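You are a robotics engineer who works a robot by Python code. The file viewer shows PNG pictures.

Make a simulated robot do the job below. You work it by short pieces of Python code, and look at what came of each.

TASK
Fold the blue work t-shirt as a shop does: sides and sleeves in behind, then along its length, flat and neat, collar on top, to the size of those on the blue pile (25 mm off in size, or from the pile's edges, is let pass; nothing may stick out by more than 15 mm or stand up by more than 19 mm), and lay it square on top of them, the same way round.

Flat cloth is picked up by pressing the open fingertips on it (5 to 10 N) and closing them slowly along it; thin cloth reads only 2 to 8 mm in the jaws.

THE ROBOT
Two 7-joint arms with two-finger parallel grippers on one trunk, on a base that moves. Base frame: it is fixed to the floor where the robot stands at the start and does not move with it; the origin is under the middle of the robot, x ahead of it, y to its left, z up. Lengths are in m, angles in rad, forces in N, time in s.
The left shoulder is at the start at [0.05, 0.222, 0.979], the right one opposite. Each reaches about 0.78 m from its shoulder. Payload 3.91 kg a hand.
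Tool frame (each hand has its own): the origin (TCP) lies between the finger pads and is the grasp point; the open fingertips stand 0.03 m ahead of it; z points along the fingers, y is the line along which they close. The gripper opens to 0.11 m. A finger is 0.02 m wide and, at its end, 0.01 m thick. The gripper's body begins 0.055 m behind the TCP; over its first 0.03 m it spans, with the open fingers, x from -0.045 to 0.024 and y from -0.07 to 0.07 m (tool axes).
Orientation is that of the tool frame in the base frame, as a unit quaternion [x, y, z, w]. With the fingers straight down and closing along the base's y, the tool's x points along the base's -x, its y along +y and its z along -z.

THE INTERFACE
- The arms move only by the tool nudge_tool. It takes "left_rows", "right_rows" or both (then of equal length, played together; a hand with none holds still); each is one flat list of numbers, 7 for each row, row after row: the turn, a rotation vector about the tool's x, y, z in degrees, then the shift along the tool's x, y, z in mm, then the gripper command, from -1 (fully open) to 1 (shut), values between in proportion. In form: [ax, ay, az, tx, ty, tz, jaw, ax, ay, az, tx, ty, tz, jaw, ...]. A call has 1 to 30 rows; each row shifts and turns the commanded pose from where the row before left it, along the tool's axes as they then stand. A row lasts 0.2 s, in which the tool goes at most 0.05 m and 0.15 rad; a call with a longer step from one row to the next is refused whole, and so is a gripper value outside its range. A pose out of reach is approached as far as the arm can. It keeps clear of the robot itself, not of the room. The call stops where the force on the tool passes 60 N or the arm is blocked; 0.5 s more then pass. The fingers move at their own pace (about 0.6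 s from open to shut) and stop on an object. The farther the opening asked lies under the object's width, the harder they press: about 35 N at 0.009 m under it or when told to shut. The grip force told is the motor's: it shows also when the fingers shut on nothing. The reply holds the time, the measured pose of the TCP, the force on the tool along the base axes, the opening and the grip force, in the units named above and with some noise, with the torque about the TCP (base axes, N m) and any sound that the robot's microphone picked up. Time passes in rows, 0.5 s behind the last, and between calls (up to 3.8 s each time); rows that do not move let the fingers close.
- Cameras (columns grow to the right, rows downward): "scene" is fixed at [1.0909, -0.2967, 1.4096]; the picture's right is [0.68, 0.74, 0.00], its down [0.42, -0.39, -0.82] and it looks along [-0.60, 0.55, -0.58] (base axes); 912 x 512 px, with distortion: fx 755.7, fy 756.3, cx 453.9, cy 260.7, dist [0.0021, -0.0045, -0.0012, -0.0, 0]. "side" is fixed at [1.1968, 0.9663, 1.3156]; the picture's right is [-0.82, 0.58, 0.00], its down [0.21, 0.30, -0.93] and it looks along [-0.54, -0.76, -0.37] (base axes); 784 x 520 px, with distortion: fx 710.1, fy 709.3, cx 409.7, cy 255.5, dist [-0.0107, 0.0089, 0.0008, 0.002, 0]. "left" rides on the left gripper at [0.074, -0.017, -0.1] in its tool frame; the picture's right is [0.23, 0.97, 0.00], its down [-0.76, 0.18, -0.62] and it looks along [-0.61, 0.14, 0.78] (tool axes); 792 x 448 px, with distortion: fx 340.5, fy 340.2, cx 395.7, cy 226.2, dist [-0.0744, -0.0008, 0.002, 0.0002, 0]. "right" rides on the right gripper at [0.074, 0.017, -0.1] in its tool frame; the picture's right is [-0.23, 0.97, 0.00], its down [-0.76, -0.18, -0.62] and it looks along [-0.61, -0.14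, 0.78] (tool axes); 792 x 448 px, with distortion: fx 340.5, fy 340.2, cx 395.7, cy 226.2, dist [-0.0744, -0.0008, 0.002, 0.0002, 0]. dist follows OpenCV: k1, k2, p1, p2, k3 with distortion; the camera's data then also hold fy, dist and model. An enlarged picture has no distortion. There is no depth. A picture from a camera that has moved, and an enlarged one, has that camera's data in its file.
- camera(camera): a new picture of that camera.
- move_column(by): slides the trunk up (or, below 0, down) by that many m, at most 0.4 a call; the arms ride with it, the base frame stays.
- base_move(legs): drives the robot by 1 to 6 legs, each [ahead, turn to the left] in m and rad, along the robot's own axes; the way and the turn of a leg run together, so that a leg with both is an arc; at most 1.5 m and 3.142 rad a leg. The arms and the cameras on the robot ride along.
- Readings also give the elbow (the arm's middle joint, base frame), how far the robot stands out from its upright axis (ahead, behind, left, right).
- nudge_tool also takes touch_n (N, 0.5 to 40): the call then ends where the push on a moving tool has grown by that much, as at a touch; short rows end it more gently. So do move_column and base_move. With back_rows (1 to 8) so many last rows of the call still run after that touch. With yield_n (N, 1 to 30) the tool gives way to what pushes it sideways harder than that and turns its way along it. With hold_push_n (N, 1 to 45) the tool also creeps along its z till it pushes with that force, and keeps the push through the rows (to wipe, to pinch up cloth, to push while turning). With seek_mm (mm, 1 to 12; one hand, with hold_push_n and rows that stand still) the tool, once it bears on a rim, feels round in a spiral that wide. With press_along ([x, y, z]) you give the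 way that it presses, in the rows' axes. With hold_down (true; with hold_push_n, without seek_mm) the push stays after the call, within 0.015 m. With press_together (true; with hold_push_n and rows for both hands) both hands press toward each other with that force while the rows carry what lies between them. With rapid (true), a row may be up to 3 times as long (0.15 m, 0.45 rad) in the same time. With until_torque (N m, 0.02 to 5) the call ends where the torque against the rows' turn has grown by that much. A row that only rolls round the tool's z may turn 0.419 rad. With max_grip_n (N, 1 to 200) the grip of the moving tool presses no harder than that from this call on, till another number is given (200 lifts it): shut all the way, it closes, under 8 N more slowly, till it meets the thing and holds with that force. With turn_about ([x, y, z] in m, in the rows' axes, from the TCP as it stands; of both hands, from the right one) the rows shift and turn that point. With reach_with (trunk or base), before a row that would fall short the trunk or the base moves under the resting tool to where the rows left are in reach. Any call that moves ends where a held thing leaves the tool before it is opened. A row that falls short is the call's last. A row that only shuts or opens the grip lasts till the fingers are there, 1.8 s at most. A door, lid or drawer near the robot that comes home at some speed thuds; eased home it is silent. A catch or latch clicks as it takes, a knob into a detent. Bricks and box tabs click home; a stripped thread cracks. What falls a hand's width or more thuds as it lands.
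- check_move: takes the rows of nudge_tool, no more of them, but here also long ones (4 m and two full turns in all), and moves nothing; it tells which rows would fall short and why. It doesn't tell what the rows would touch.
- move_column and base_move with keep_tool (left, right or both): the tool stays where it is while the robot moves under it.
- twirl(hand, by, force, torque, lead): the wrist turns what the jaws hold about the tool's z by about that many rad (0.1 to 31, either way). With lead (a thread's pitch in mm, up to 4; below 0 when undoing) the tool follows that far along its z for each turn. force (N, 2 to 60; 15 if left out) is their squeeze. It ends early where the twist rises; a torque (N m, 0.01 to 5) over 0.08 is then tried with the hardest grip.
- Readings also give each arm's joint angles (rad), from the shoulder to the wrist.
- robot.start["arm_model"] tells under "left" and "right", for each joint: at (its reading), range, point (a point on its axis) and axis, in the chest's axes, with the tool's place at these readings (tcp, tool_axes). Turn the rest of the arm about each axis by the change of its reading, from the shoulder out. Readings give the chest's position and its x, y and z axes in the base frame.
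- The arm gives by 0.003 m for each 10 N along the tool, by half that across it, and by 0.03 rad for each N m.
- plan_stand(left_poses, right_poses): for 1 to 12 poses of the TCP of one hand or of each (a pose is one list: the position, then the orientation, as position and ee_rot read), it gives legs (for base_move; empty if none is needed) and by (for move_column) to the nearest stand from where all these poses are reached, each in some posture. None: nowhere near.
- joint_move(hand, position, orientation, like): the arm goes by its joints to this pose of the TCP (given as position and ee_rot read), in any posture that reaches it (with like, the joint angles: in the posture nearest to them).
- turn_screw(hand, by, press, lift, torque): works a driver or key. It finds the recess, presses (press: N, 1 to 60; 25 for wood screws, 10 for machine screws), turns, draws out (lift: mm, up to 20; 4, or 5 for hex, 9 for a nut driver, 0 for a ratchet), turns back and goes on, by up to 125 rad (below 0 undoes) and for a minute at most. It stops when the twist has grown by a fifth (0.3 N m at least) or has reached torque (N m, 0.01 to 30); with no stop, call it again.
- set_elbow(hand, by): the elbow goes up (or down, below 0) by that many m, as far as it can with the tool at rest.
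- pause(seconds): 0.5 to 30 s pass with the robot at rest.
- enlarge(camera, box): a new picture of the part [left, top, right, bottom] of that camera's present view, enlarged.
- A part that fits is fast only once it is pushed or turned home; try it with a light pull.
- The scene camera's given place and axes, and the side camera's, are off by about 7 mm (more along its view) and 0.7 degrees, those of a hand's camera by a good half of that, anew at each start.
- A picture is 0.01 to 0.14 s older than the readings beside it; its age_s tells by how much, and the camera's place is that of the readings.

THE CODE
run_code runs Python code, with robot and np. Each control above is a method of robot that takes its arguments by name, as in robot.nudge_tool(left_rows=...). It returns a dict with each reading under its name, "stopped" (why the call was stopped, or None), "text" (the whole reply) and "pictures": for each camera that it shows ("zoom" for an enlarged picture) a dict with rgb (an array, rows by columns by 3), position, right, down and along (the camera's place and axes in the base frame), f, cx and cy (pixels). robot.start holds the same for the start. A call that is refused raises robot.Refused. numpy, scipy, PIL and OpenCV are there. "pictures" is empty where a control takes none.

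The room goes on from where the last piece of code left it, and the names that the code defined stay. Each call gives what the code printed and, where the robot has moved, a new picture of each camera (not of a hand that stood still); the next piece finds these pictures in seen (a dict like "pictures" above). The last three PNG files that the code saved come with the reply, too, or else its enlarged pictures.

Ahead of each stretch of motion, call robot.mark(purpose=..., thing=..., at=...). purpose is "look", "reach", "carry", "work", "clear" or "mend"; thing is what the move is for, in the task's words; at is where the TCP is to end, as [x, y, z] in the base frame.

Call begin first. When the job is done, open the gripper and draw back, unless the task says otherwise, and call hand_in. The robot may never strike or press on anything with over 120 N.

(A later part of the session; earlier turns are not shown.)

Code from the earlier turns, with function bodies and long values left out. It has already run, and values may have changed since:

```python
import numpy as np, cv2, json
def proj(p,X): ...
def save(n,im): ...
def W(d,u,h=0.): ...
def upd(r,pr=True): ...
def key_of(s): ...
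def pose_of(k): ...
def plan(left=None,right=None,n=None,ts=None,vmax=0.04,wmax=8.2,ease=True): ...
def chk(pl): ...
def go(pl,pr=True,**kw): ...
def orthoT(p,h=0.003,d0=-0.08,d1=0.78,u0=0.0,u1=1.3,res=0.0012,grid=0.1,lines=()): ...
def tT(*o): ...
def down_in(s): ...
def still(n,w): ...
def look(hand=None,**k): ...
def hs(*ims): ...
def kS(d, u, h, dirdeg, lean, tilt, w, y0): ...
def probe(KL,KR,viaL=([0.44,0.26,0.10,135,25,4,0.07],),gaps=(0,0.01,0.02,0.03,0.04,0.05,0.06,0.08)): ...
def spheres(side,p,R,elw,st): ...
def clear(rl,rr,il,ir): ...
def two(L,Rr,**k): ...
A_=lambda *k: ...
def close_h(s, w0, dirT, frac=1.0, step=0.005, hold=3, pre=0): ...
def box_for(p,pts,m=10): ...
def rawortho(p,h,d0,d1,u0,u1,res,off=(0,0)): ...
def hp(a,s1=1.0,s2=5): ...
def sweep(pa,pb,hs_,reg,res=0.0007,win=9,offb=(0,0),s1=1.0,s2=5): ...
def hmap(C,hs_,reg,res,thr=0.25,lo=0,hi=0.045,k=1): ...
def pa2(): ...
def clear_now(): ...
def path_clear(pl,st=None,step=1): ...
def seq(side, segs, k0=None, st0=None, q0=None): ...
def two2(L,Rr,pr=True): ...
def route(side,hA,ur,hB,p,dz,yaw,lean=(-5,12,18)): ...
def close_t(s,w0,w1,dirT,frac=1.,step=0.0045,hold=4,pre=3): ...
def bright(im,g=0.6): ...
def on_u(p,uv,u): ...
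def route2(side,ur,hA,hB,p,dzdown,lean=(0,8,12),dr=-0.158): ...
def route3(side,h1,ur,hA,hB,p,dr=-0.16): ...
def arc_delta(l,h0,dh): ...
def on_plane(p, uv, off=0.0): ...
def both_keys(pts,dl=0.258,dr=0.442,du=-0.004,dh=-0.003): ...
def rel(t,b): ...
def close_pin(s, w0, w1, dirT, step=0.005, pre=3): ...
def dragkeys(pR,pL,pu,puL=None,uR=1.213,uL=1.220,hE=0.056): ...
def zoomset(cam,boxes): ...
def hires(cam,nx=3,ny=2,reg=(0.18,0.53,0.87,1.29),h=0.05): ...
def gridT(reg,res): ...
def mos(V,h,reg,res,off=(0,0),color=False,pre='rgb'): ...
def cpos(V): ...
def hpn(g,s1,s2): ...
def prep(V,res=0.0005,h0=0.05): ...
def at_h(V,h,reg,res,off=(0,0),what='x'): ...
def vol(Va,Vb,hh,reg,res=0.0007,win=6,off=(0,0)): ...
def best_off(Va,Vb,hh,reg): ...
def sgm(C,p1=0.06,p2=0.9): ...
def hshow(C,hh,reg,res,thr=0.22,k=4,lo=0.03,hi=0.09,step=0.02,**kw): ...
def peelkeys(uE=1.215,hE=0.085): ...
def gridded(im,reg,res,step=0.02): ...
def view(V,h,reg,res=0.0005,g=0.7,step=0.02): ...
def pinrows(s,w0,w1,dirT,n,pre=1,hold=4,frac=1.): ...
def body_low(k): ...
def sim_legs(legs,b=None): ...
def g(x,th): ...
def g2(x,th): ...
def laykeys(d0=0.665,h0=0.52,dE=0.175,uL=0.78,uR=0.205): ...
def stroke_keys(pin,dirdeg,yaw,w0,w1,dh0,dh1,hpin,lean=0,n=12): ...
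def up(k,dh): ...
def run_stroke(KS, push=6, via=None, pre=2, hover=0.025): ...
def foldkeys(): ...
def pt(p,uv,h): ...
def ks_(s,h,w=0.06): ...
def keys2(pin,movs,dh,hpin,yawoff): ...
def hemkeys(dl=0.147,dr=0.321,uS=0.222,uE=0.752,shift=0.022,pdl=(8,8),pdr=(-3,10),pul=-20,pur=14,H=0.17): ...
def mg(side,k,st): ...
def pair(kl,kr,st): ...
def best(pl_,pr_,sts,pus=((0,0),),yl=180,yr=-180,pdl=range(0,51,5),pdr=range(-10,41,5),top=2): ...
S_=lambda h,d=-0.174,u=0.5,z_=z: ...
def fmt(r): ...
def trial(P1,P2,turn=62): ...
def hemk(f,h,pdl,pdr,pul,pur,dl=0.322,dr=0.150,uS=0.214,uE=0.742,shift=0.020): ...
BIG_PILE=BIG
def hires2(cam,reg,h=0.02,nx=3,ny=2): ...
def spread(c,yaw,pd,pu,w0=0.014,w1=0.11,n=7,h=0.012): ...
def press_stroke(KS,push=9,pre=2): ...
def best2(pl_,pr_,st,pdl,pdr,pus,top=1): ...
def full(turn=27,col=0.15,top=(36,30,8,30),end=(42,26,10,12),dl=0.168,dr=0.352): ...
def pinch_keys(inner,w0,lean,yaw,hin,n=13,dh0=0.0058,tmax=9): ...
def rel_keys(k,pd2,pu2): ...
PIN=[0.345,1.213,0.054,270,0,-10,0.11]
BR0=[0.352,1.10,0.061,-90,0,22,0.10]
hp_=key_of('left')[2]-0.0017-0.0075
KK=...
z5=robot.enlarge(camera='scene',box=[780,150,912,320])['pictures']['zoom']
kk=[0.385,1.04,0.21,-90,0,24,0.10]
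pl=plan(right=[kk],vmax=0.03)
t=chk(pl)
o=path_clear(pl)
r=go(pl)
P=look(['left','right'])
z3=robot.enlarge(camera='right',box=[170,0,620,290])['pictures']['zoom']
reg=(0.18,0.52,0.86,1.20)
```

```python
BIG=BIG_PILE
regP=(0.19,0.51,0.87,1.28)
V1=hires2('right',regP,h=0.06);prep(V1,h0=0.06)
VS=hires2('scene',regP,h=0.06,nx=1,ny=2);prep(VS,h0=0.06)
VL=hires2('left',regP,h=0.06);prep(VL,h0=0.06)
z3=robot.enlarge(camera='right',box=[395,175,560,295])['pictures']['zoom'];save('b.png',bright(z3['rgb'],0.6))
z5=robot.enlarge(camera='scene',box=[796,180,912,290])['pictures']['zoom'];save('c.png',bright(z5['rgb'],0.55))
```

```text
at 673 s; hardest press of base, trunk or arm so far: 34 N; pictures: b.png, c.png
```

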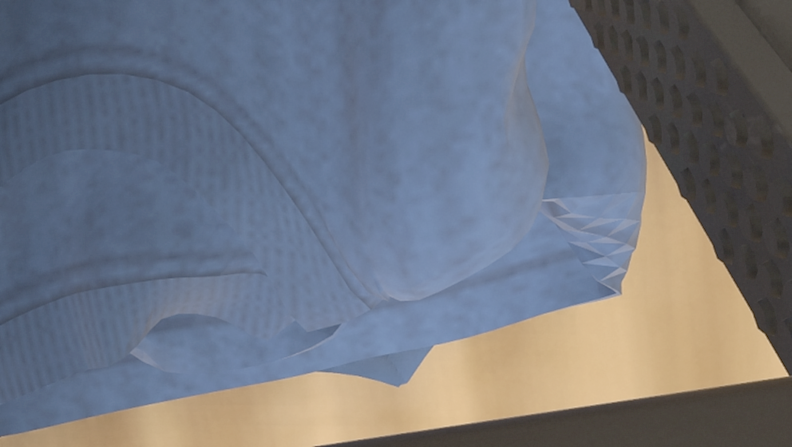

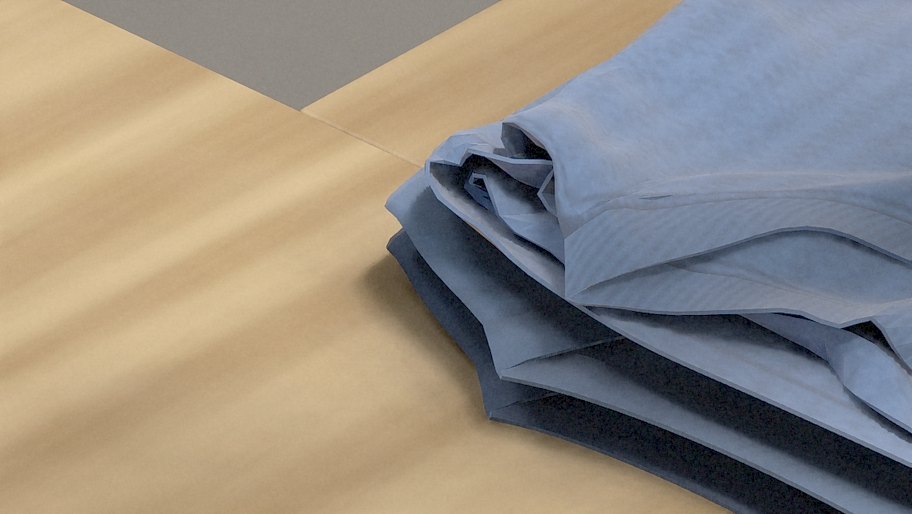

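```python
A0=[0.428,0.988,0.0575,-90,0,14,0.036]
pl=plan(right=[[0.42,0.995,0.12,-90,0,18,0.045],up(A0,0.025),A0],ts=[0,0.45,0.78,1],n=10);t=chk(pl);o=path_clear(pl);print(o[:6],o[-1]);assert 'every row' in t and o[-1][0]>0.03
robot.mark(purpose='mend',thing='tucked far shoulder of the blue t-shirt',at=[float(x) for x in pose_of([0.428,1.04,0.0575,-90,0,18,0])[0]])
r=go(pl)
Pa=look(['right'])
pl=plan(right=[[0.428,1.028,0.0575,-90,0,18,0.036]],n=6);t=chk(pl);assert 'every row' in t
r=go(pl)
P=look(['right','left'])
save('a.png',bright(Pa['right']['rgb'],0.55));save('b.png',bright(P['right']['rgb'],0.55))
```

```text
check 10 every row is in reach
('margins', 0.72, 0.42, 'D', np.float64(0.479), np.float64(0.551)) (0.141, 'body-cam')
t 676.0 stopped None base [-0.125  0.873  7.58 ] chest z 1.1283
  left tip [0.3453 1.212  0.0492] w 0.1094 g 0.0 F [-2.0, 1.2, 7.2] q [1.358, 0.853, -1.442, 1.354, -1.534, 1.445, 1.92]
  right tip [0.429  0.9883 0.0575] w 0.0357 g 0.1 F [0.5, 2.6, 2.0] q [1.543, -0.009, -1.773, 0.796, -1.292, 1.211, -0.684]
check 6 every row is in reach
t 677.6 stopped None base [-0.125  0.873  7.58 ] chest z 1.1282
  left tip [0.3454 1.2122 0.0492] w 0.1094 g 0.1 F [-2.0, 0.6, 7.2] q [1.358, 0.855, -1.442, 1.354, -1.534, 1.445, 1.92]
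  right tip [0.4275 1.0281 0.0575] w 0.0357 g 0.0 F [-0.8, 0.1, -0.1] q [1.508, -0.119, -1.735, 0.644, -1.271, 1.189, -0.728]
at 678 s; hardest press of base, trunk or arm so far: 34 N; pictures: scene, right, side, a.png, b.png
```

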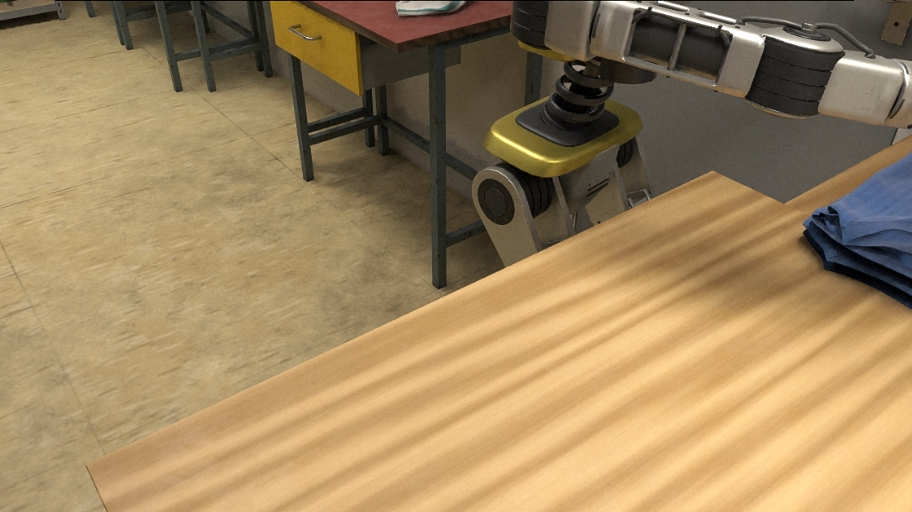

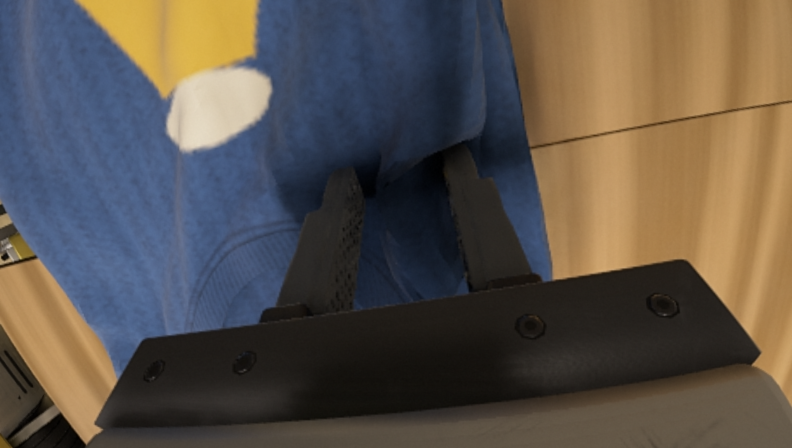

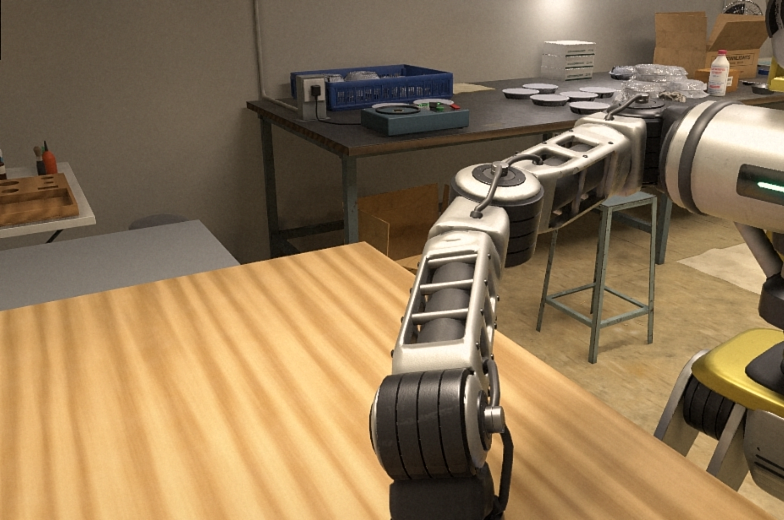

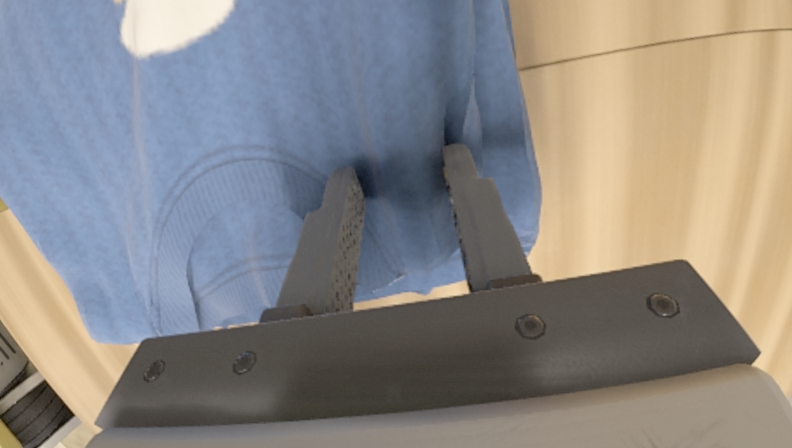

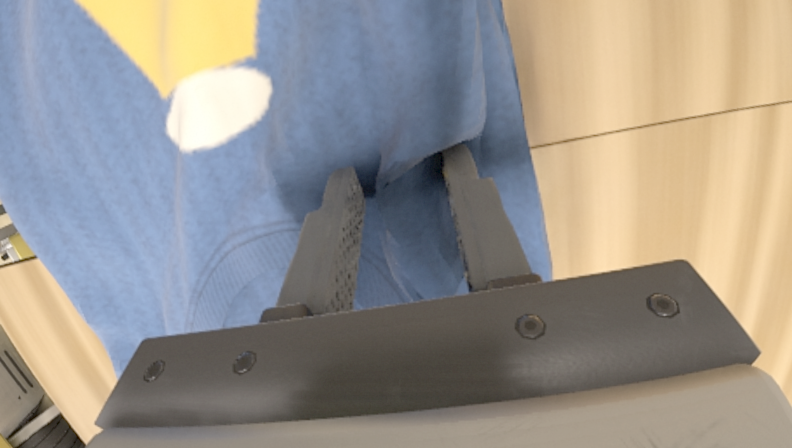

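```python
z3=robot.enlarge(camera='right',box=[290,130,570,320])['pictures']['zoom'];save('b.png',bright(z3['rgb'],0.45))
z5=robot.enlarge(camera='scene',box=[796,180,912,290])['pictures']['zoom'];save('c.png',bright(z5['rgb'],0.55))
reg=(0.26,0.52,0.88,1.12)
save('a.png',hs(*[gridded(bright(orthoT(p,0.062,*reg,res=0.0005,grid=0),0.5),reg,0.0005,0.02) for p in (Pa['right'],P['right'])]))
```

```text
at 678 s; hardest press of base, trunk or arm so far: 34 N; pictures: b.png, c.png, a.png
```

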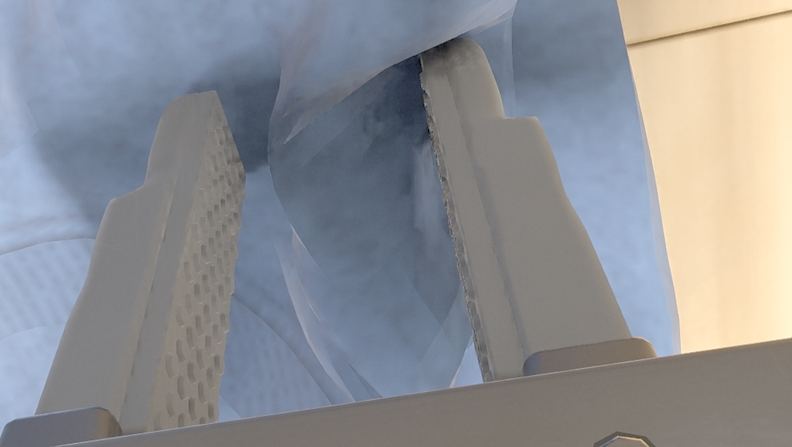

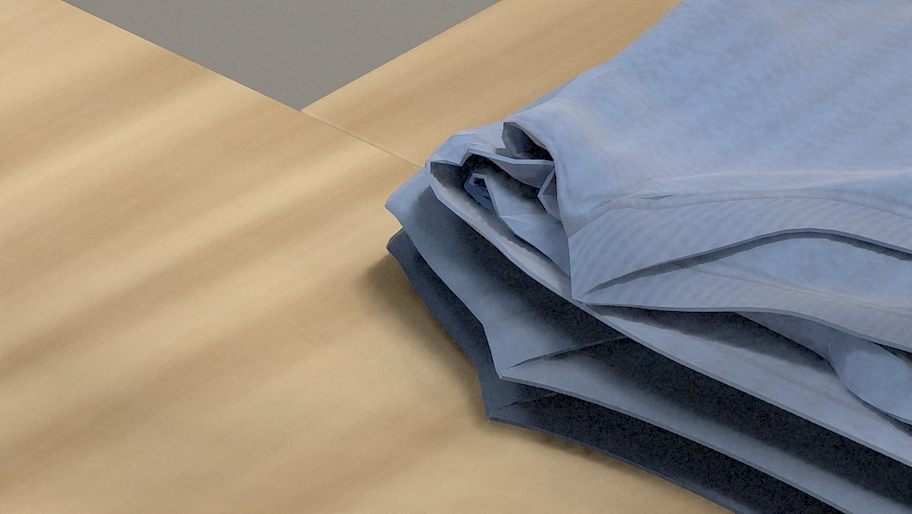

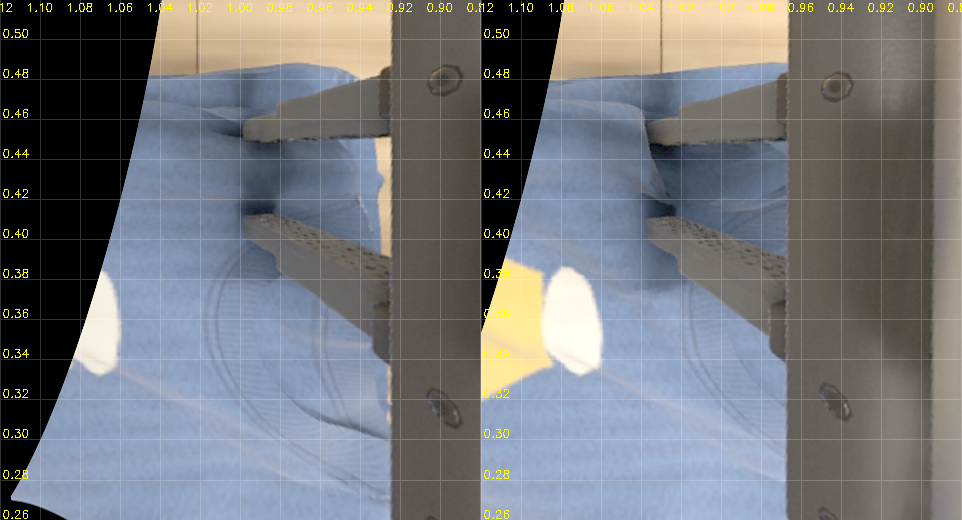

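```python
pl=plan(right=[[0.428,1.045,0.056,-90,0,20,0.036],[0.428,1.066,0.056,-90,0,23,0.036],[0.428,1.062,0.095,-90,0,23,0.036],[0.425,0.985,0.125,-90,0,14,0.036]],ts=[0,0.18,0.42,0.62,1],n=15);t=chk(pl);assert 'every row' in t
r=go(pl)
P=look(['right','left'])
z3=robot.enlarge(camera='right',box=[230,20,600,320])['pictures']['zoom'];save('b.png',bright(z3['rgb'],0.55))
reg=(0.26,0.52,0.88,1.12)
save('a.png',gridded(bright(orthoT(z3,0.062,*reg,res=0.0005,grid=0),0.55),reg,0.0005,0.02))
```

```text
check 15 every row is in reach
t 681.1 stopped None base [-0.125  0.873  7.58 ] chest z 1.1274
  left tip [0.3453 1.2122 0.0491] w 0.1091 g 0.1 F [-2.0, 0.6, 8.0] q [1.36, 0.855, -1.443, 1.354, -1.532, 1.447, 1.92]
  right tip [0.4253 0.985  0.1249] w 0.0357 g 0.0 F [-1.9, 1.7, -0.8] q [1.682, 0.023, -1.772, 0.864, -1.21, 1.299, -0.642]
at 681 s; hardest press of base, trunk or arm so far: 34 N; pictures: scene, right, side, b.png, a.png
```

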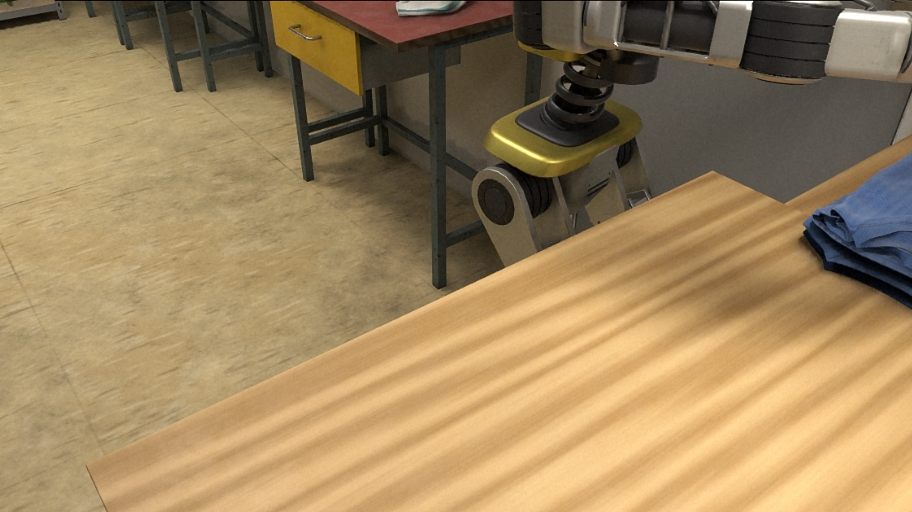

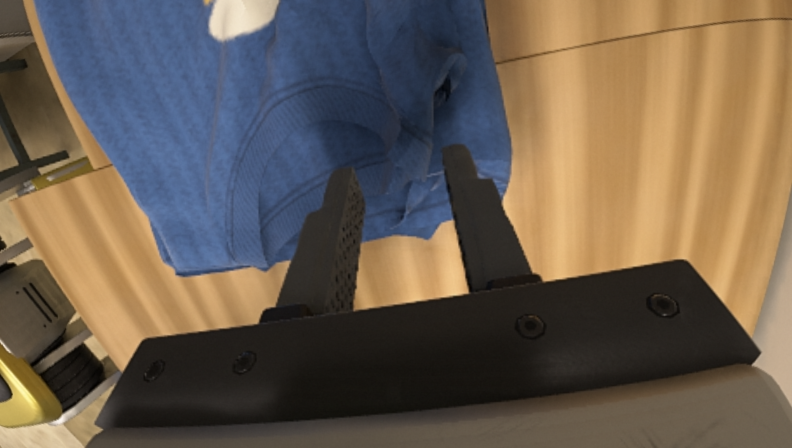

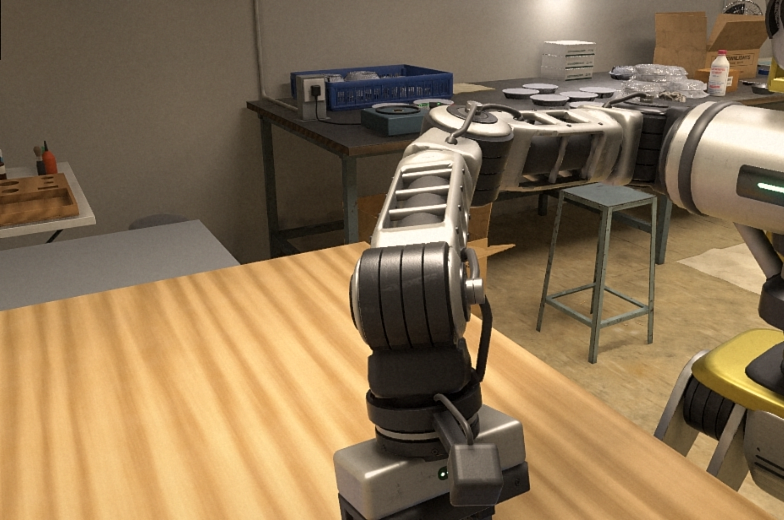

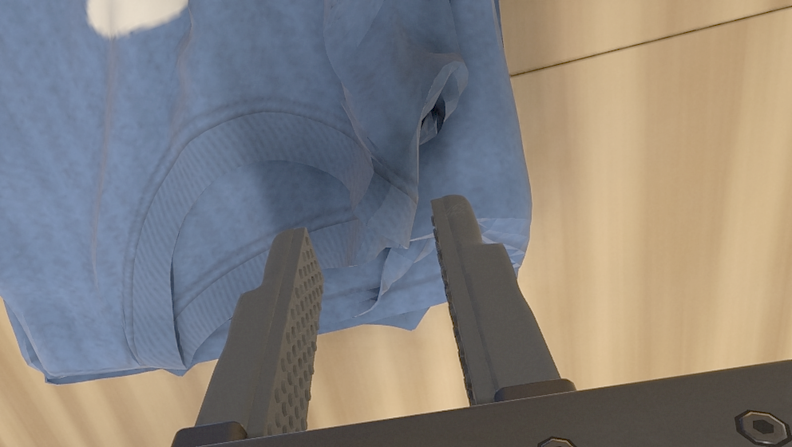

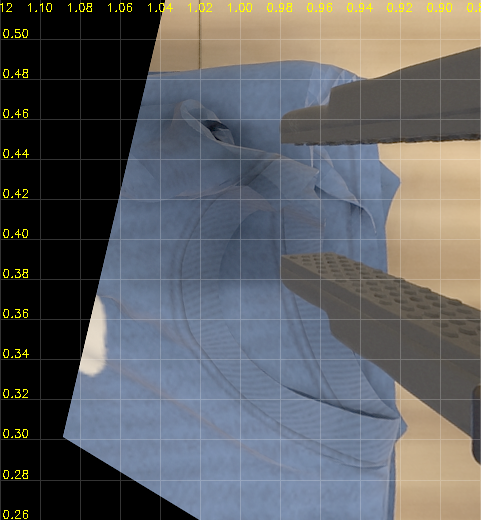

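```python
A0=[0.427,0.977,0.0545,-90,0,12,0.0];A1=[0.432,0.912,0.052,-90,0,10,0.0]
pl=plan(right=[up(A0,0.03),A0,[0.429,0.945,0.0535,-90,0,11,0],A1,up(A1,0.04),[0.43,0.96,0.135,-90,0,14,0.05]],ts=[0,0.14,0.3,0.48,0.66,0.8,1],n=22);t=chk(pl);assert 'every row' in t
robot.mark(purpose='mend',thing='far shoulder of the blue t-shirt',at=[float(x) for x in pose_of(A1)[0]])
r=go(pl)
P=look(['right','left'])
z3=robot.enlarge(camera='right',box=[230,0,600,280])['pictures']['zoom'];save('b.png',bright(z3['rgb'],0.55))
reg=(0.26,0.52,0.86,1.10)
save('a.png',gridded(bright(orthoT(z3,0.062,*reg,res=0.0005,grid=0),0.55),reg,0.0005,0.02))
```

```text
check 22 every row is in reach
t 686.0 stopped None base [-0.125  0.873  7.58 ] chest z 1.1274
  left tip [0.3453 1.2123 0.0491] w 0.1091 g 0.1 F [-1.3, 0.3, 8.2] q [1.36, 0.855, -1.443, 1.354, -1.532, 1.447, 1.92]
  right tip [0.4301 0.96   0.1347] w 0.0502 g 0.2 F [-1.5, -0.3, 0.8] q [1.696, 0.103, -1.747, 0.932, -1.225, 1.319, -0.654]
at 686 s; hardest press of base, trunk or arm so far: 34 N; pictures: scene, right, side, b.png, a.png
```

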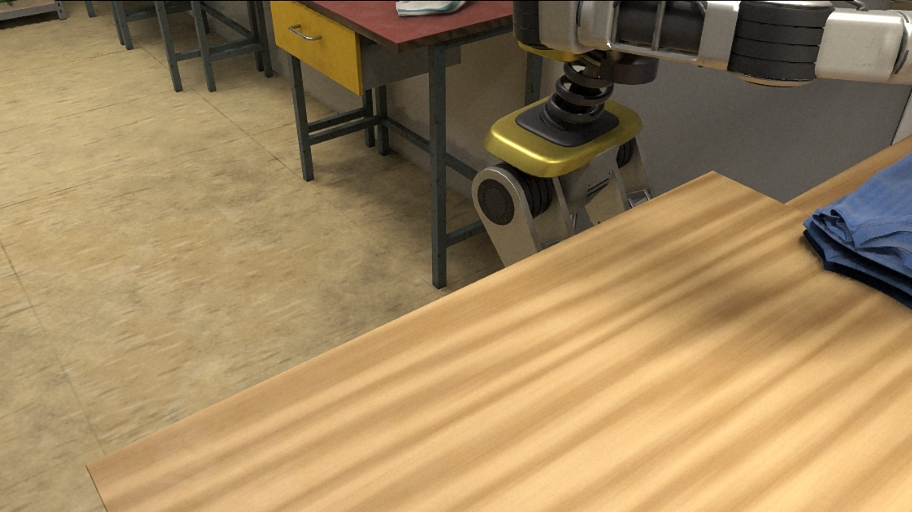

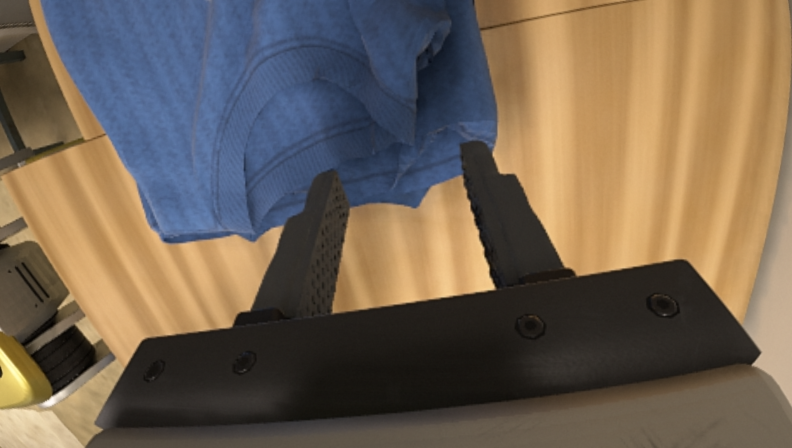

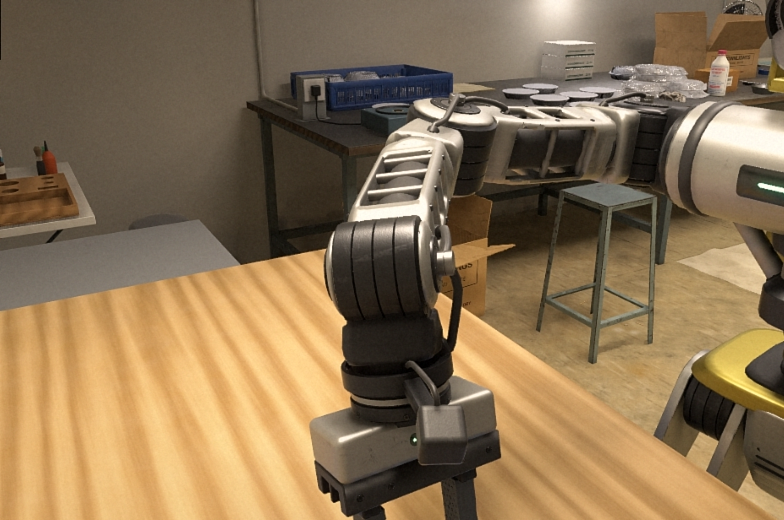

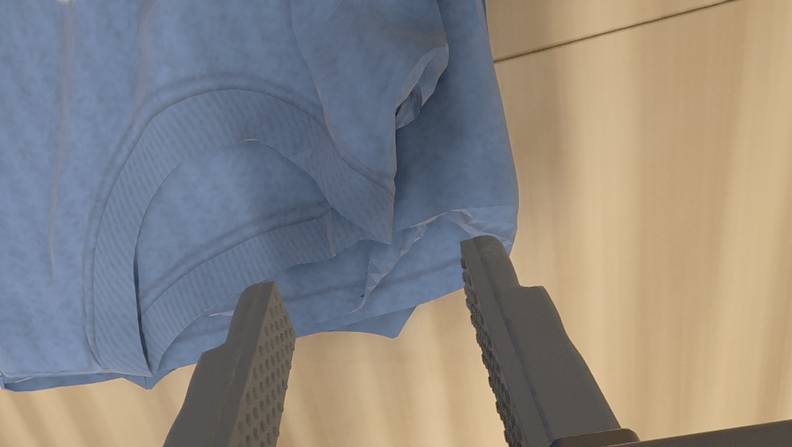

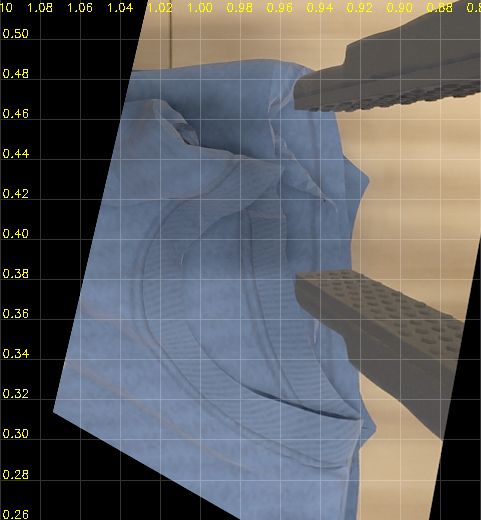

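```python
import inspect
print(key_of('left'), key_of('right'))
```

```text
[  0.34529445   1.21232831   0.04906187 270.00737801   0.15567803 -10.06567775   0.11      ] [  0.43007357   0.9599988    0.13468973 -89.76736943  -0.04475678  13.98888632   0.05      ]
at 686 s; hardest press of base, trunk or arm so far: 34 N; pictures: none, as the robot has not moved
```

```python
P=look(['left','right'])
save('a.png',np.vstack([bright(P['right']['rgb']),bright(P['left']['rgb'])]))
z=robot.enlarge(camera='scene',box=[780,150,912,320])['pictures']['zoom']
save('b.png',z['rgb'])
save('c.png',hs([P['scene']['rgb'],P['side']['rgb']]))
```

```text
Traceback (most recent call last):
  File "code309", line 5, in <module>
    save('c.png',hs([P['scene']['rgb'],P['side']['rgb']]))
                 ~~^^^^^^^^^^^^^^^^^^^^^^^^^^^^^^^^^^^^^^
  File "code50", line 3, in hs
    H=min(i.shape[0] for i in ims);return np.hstack([i[:H] for i in ims])
  File "code50", line 3, in <genexpr>
    H=min(i.shape[0] for i in ims);return np.hstack([i[:H] for i in ims])
          ^^^^^^^
AttributeError: 'list' object has no attribute 'shape'
at 686 s; hardest press of base, trunk or arm so far: 34 N; pictures: a.png, b.png
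```

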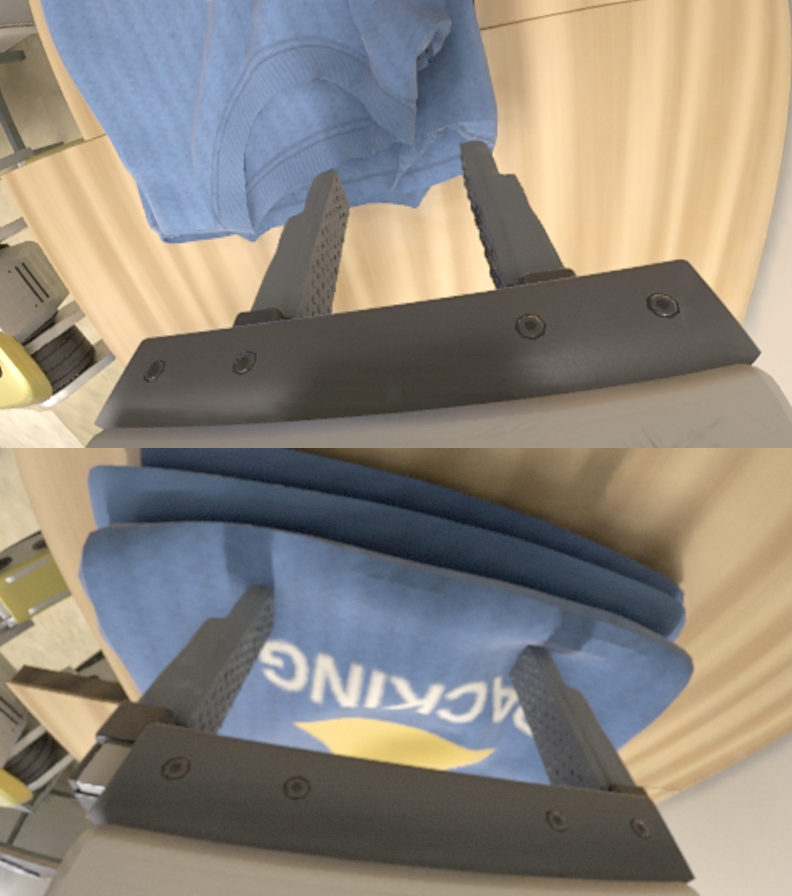

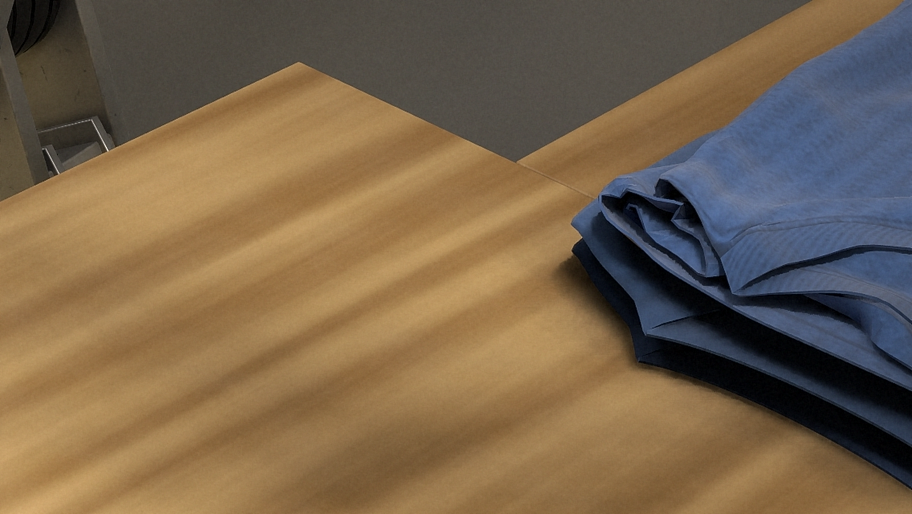

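```python
z1=robot.enlarge(camera='right',box=[320,0,540,220])['pictures']['zoom']
save('a.png',bright(z1['rgb']))
z2=robot.enlarge(camera='right',box=[100,0,540,260])['pictures']['zoom']
save('b.png',bright(z2['rgb']))
reg=(0.19,0.53,0.87,1.16)
save('c.png',gridded(bright(orthoT(P['right'],0.065,*reg,res=0.0004,grid=0)),reg,0.0004))
```

```text
at 686 s; hardest press of base, trunk or arm so far: 34 N; pictures: a.png, b.png, c.png
```

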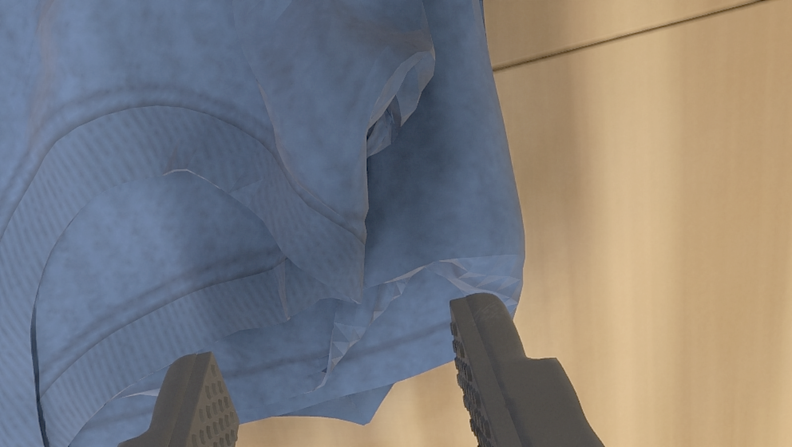

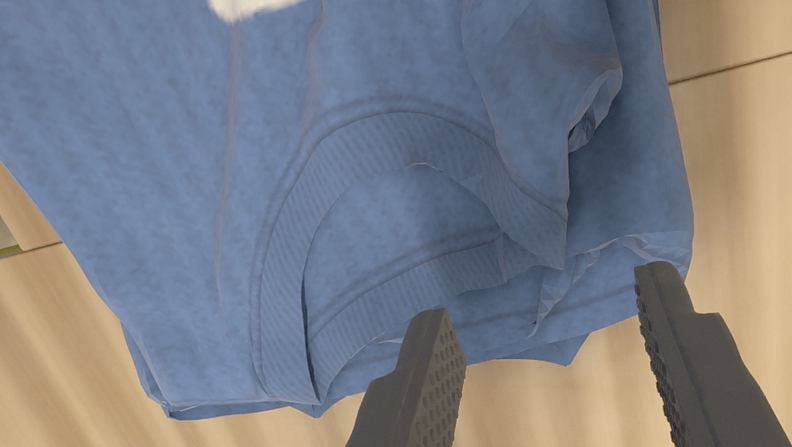

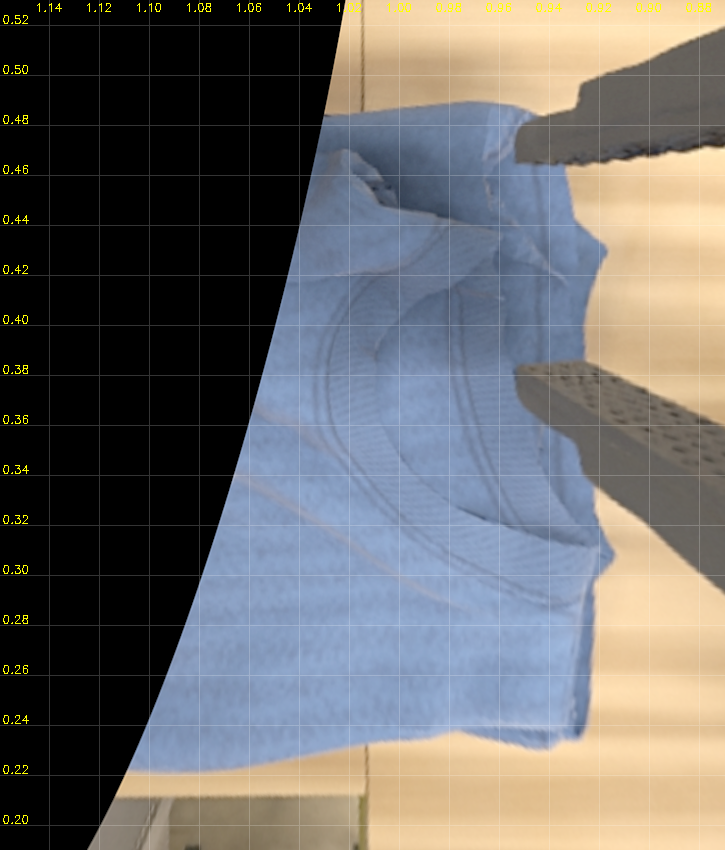

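```python
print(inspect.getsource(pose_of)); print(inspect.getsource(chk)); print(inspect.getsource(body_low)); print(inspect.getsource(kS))
PA=P['right']
kpre=[0.455,0.955,0.105,-180,0,45,0.04]
pl=plan(right=[kpre,[0.455,1.035,0.07,-180,0,45,0.04],[0.475,0.945,0.06,-190,0,45,0.0]])
print(chk(pl)); print(path_clear(pl))
```

```text
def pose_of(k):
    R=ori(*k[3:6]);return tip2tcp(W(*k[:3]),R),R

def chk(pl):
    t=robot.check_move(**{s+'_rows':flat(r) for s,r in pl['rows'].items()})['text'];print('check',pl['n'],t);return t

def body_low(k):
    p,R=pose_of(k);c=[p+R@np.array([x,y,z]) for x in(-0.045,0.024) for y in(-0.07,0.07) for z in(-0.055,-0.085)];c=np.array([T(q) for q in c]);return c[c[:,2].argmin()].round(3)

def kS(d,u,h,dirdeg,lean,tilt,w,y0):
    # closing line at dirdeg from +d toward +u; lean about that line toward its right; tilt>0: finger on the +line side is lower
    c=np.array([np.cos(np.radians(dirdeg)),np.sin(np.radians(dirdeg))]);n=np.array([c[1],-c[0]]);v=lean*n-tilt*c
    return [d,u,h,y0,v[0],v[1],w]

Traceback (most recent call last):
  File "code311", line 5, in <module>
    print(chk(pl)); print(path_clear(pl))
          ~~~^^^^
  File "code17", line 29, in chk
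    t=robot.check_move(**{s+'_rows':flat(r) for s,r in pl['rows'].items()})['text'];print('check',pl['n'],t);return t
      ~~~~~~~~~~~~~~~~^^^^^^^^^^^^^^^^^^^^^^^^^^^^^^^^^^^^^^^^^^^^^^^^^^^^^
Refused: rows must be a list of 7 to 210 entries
at 686 s; hardest press of base, trunk or arm so far: 34 N; pictures: none, as the robot has not moved
```

```python
pl=plan(right=[kpre,[0.455,1.035,0.07,-180,0,45,0.04],[0.475,0.945,0.06,-190,0,45,0.0]],n=24)
chk(pl); print(path_clear(pl))
pl=plan(right=[kpre]); chk(pl); print(path_clear(pl))
print(body_low([0.455,1.035,0.07,-180,0,45,0.04]),body_low([0.475,0.945,0.055,-190,0,45,0.0]))
```

```text
check 24 every row is in reach
('margins', 0.72, 0.51, 'D', np.float64(0.478), np.float64(0.557), [0.202, 0.223, 0.226, 0.229, 0.231, 0.234, 0.236, 0.237, 0.238, 0.233, 0.22, 0.204, 0.189, 0.177, 0.172, 0.174, 0.179, 0.188, 0.199, 0.212, 0.226, 0.239, 0.252, 0.263], (0.172, 'body-body'))
check 15 every row is in reach
('margins', 0.72, 0.6, 'D', np.float64(0.478), np.float64(0.536), [0.191, 0.199, 0.21, 0.222, 0.224, 0.225, 0.227, 0.229, 0.23, 0.232, 0.234, 0.235, 0.236, 0.237, 0.238], (0.191, 'wrist-cam'))
[0.41  0.925 0.081] [0.486 0.833 0.063]
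at 686 s; hardest press of base, trunk or arm so far: 34 N; pictures: scene, side
```

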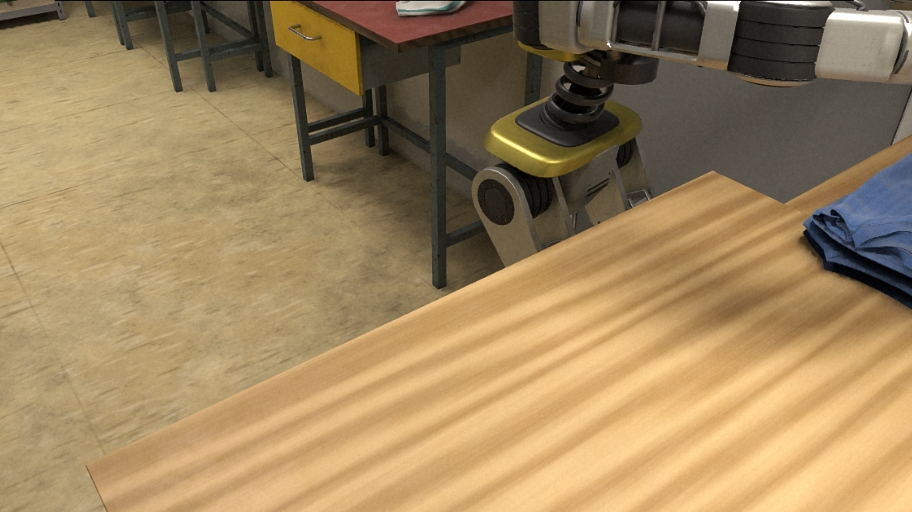

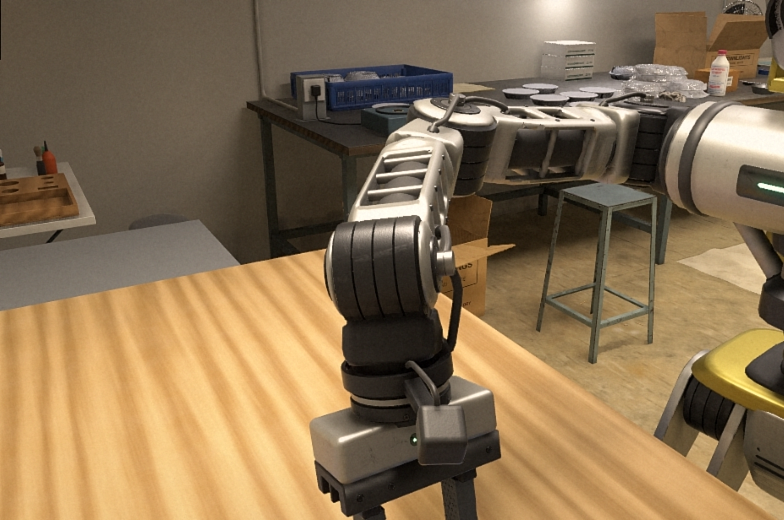

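```python
regP=(0.19,0.51,0.87,1.28)
Va=hires2('right',regP,h=0.06)
robot.mark(purpose='reach',thing='far shoulder of the blue work t-shirt',at=[float(x) for x in pose_of(kpre)[0]])
r=go(pl)
P=look(['right'])
Vb=hires2('right',regP,h=0.06)
save('a.png',bright(P['right']['rgb']))
```

```text
t 689.5 stopped None base [-0.125  0.873  7.58 ] chest z 1.1283
  left tip [0.3453 1.2124 0.0491] w 0.1091 g 0.1 F [-1.4, 0.4, 8.2] q [1.36, 0.855, -1.443, 1.354, -1.532, 1.445, 1.92]
  right tip [0.4555 0.9546 0.1047] w 0.0412 g 0.0 F [-1.0, 2.9, 1.4] q [1.489, 0.37, -1.667, 1.044, -0.913, 0.911, 0.529]
at 690 s; hardest press of base, trunk or arm so far: 34 N; pictures: scene, right, side, a.png
```

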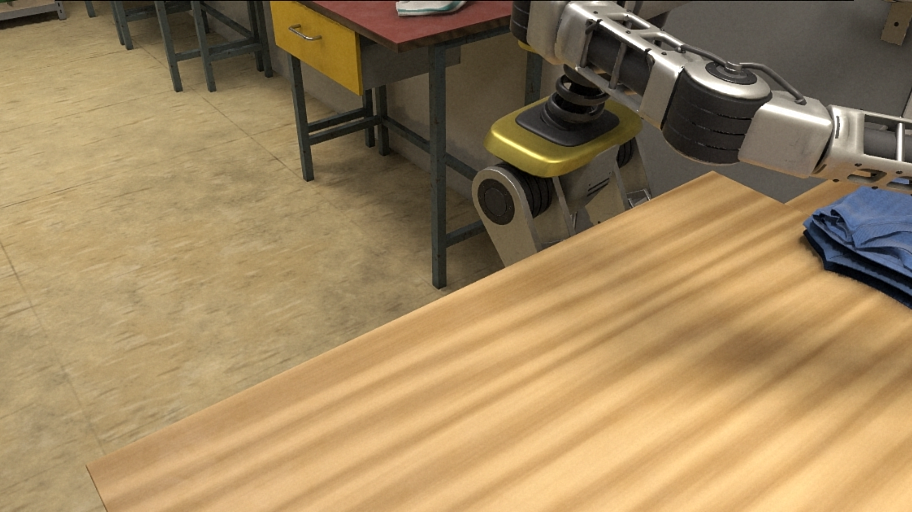

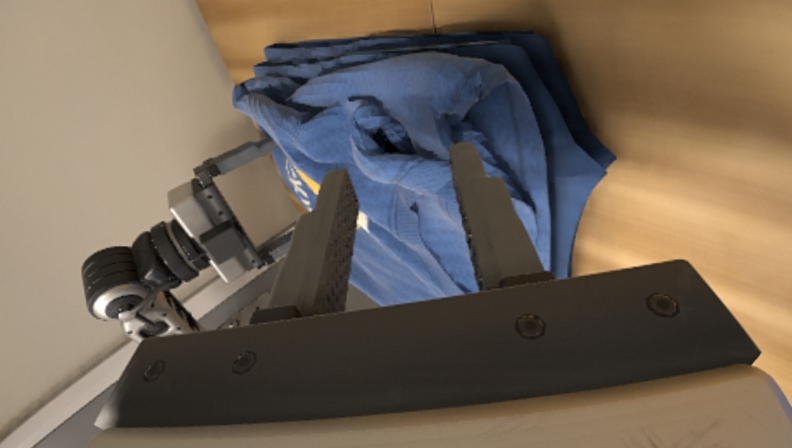

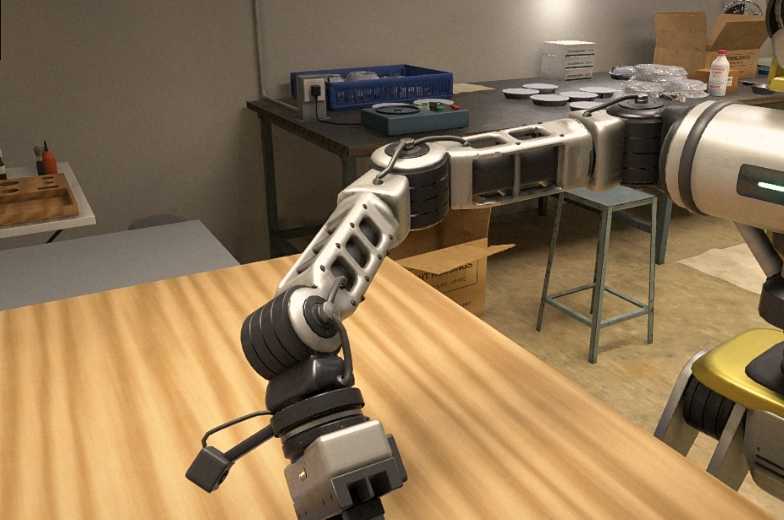

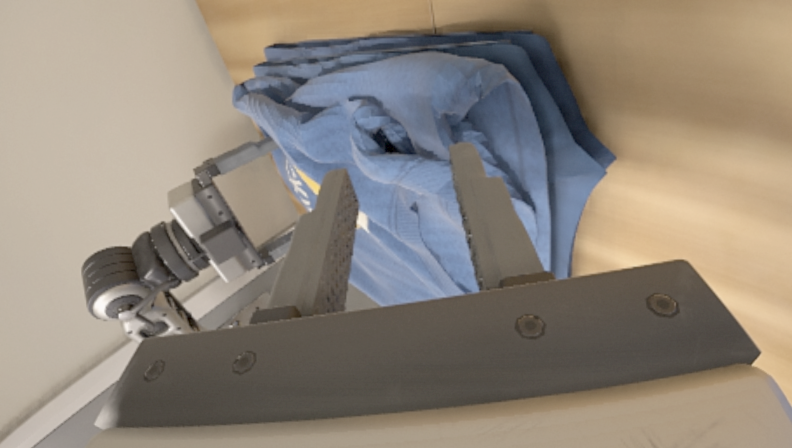

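```python
def upright(p,c,f=900,size=(1100,700),pics=None):
    # re-render picture(s) as from an upright camera at the same place looking at table point c
    pos=np.array(p['position']);a=W(*c)-pos;a/=np.linalg.norm(a);rt=np.cross(a,[0,0,1.]);rt/=np.linalg.norm(rt);dn=np.cross(a,rt)
    xs,ys=np.meshgrid(np.arange(size[0])-size[0]/2,np.arange(size[1])-size[1]/2)
    X=pos+0.2*(a+xs.reshape(-1,1)/f*rt+ys.reshape(-1,1)/f*dn)
    out=None
    for q in [p]+list(pics or []):
        uv=proj(q,X).astype(np.float32);Hh,Ww=q['rgb'].shape[:2]
        im=cv2.remap(q['rgb'],uv[:,0].reshape(xs.shape),uv[:,1].reshape(xs.shape),cv2.INTER_CUBIC)
        m=((uv[:,0]>2)&(uv[:,0]<Ww-3)&(uv[:,1]>2)&(uv[:,1]<Hh-3)).reshape(xs.shape)
        if out is None: out=im
        else: out[m]=im[m]
    cam=dict(rgb=out,position=pos,right=rt,down=dn,along=a,f=f,cx=size[0]/2,cy=size[1]/2)
    return cam
z=robot.enlarge(camera='right',box=[200,0,640,260])['pictures']['zoom']
z2=robot.enlarge(camera='right',box=[320,60,520,200])['pictures']['zoom']
Ub=upright(P['right'],(0.45,1.02,0.06),f=1100,pics=[z,z2])
save('a.png',bright(Ub['rgb']))
save('b.png',bright(z2['rgb']))
```

```text
at 690 s; hardest press of base, trunk or arm so far: 34 N; pictures: a.png, b.png
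```

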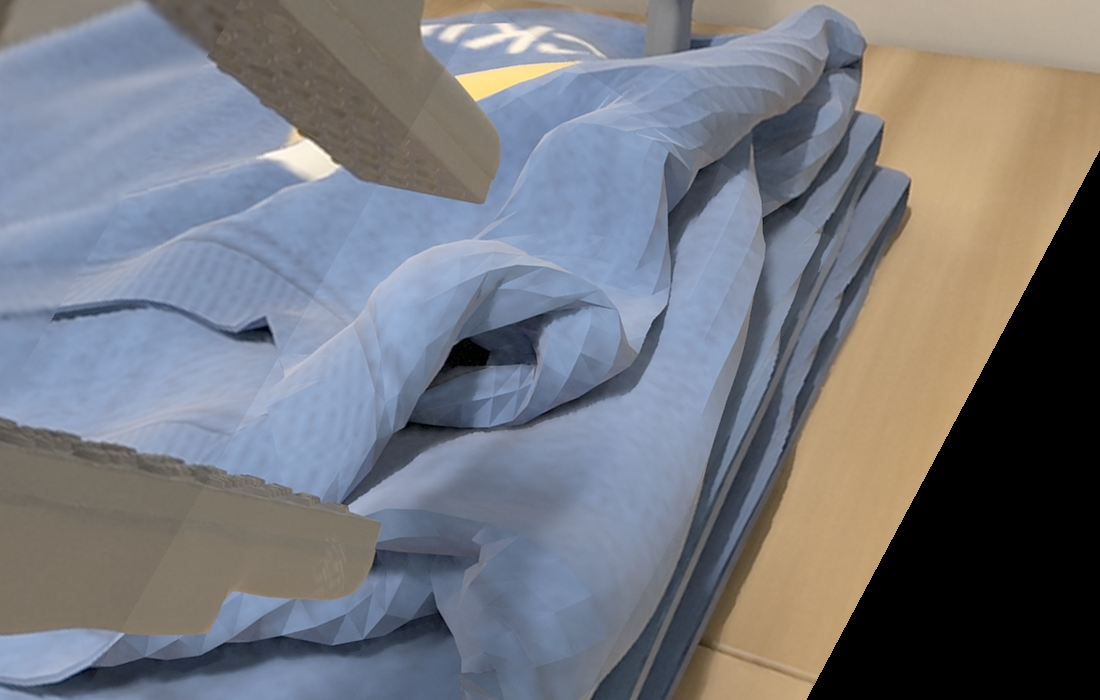

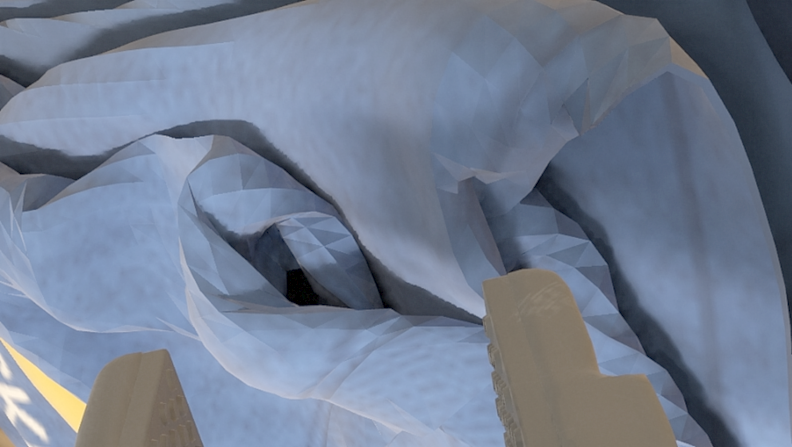

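```python
ptsA=[(360,302),(365,235),(367,180),(367,140),(380,100),(400,65),(420,50),(435,62),(405,120),(368,155),(440,262),(325,385)]
im=bright(Ub['rgb']).copy()
imA=bright(z1['rgb']).copy()
for i,uv in enumerate(ptsA):
    hsx=np.arange(0.04,0.111,0.01)
    Q=np.array([W(*pt(z1,uv,h)) for h in hsx]) if len(pt(z1,uv,0.05))==3 else None
    q=proj(Ub,Q)
    col=[(255,0,0),(0,160,0),(255,128,0),(200,0,200)][i%4]
    cv2.polylines(im,[q.round().astype(np.int32)],False,col,1)
    for j,x in enumerate(q): cv2.circle(im,tuple(int(v) for v in x),3 if j%2==0 else 1,col,-1)
    cv2.putText(im,str(i),tuple(int(v) for v in q[-1]),0,0.6,col,2)
    cv2.circle(imA,uv,3,col,-1);cv2.putText(imA,str(i),(uv[0]+4,uv[1]),0,0.5,col,1)
save('a.png',im);save('b.png',imA)
```

```text
at 690 s; hardest press of base, trunk or arm so far: 34 N; pictures: a.png, b.png
```

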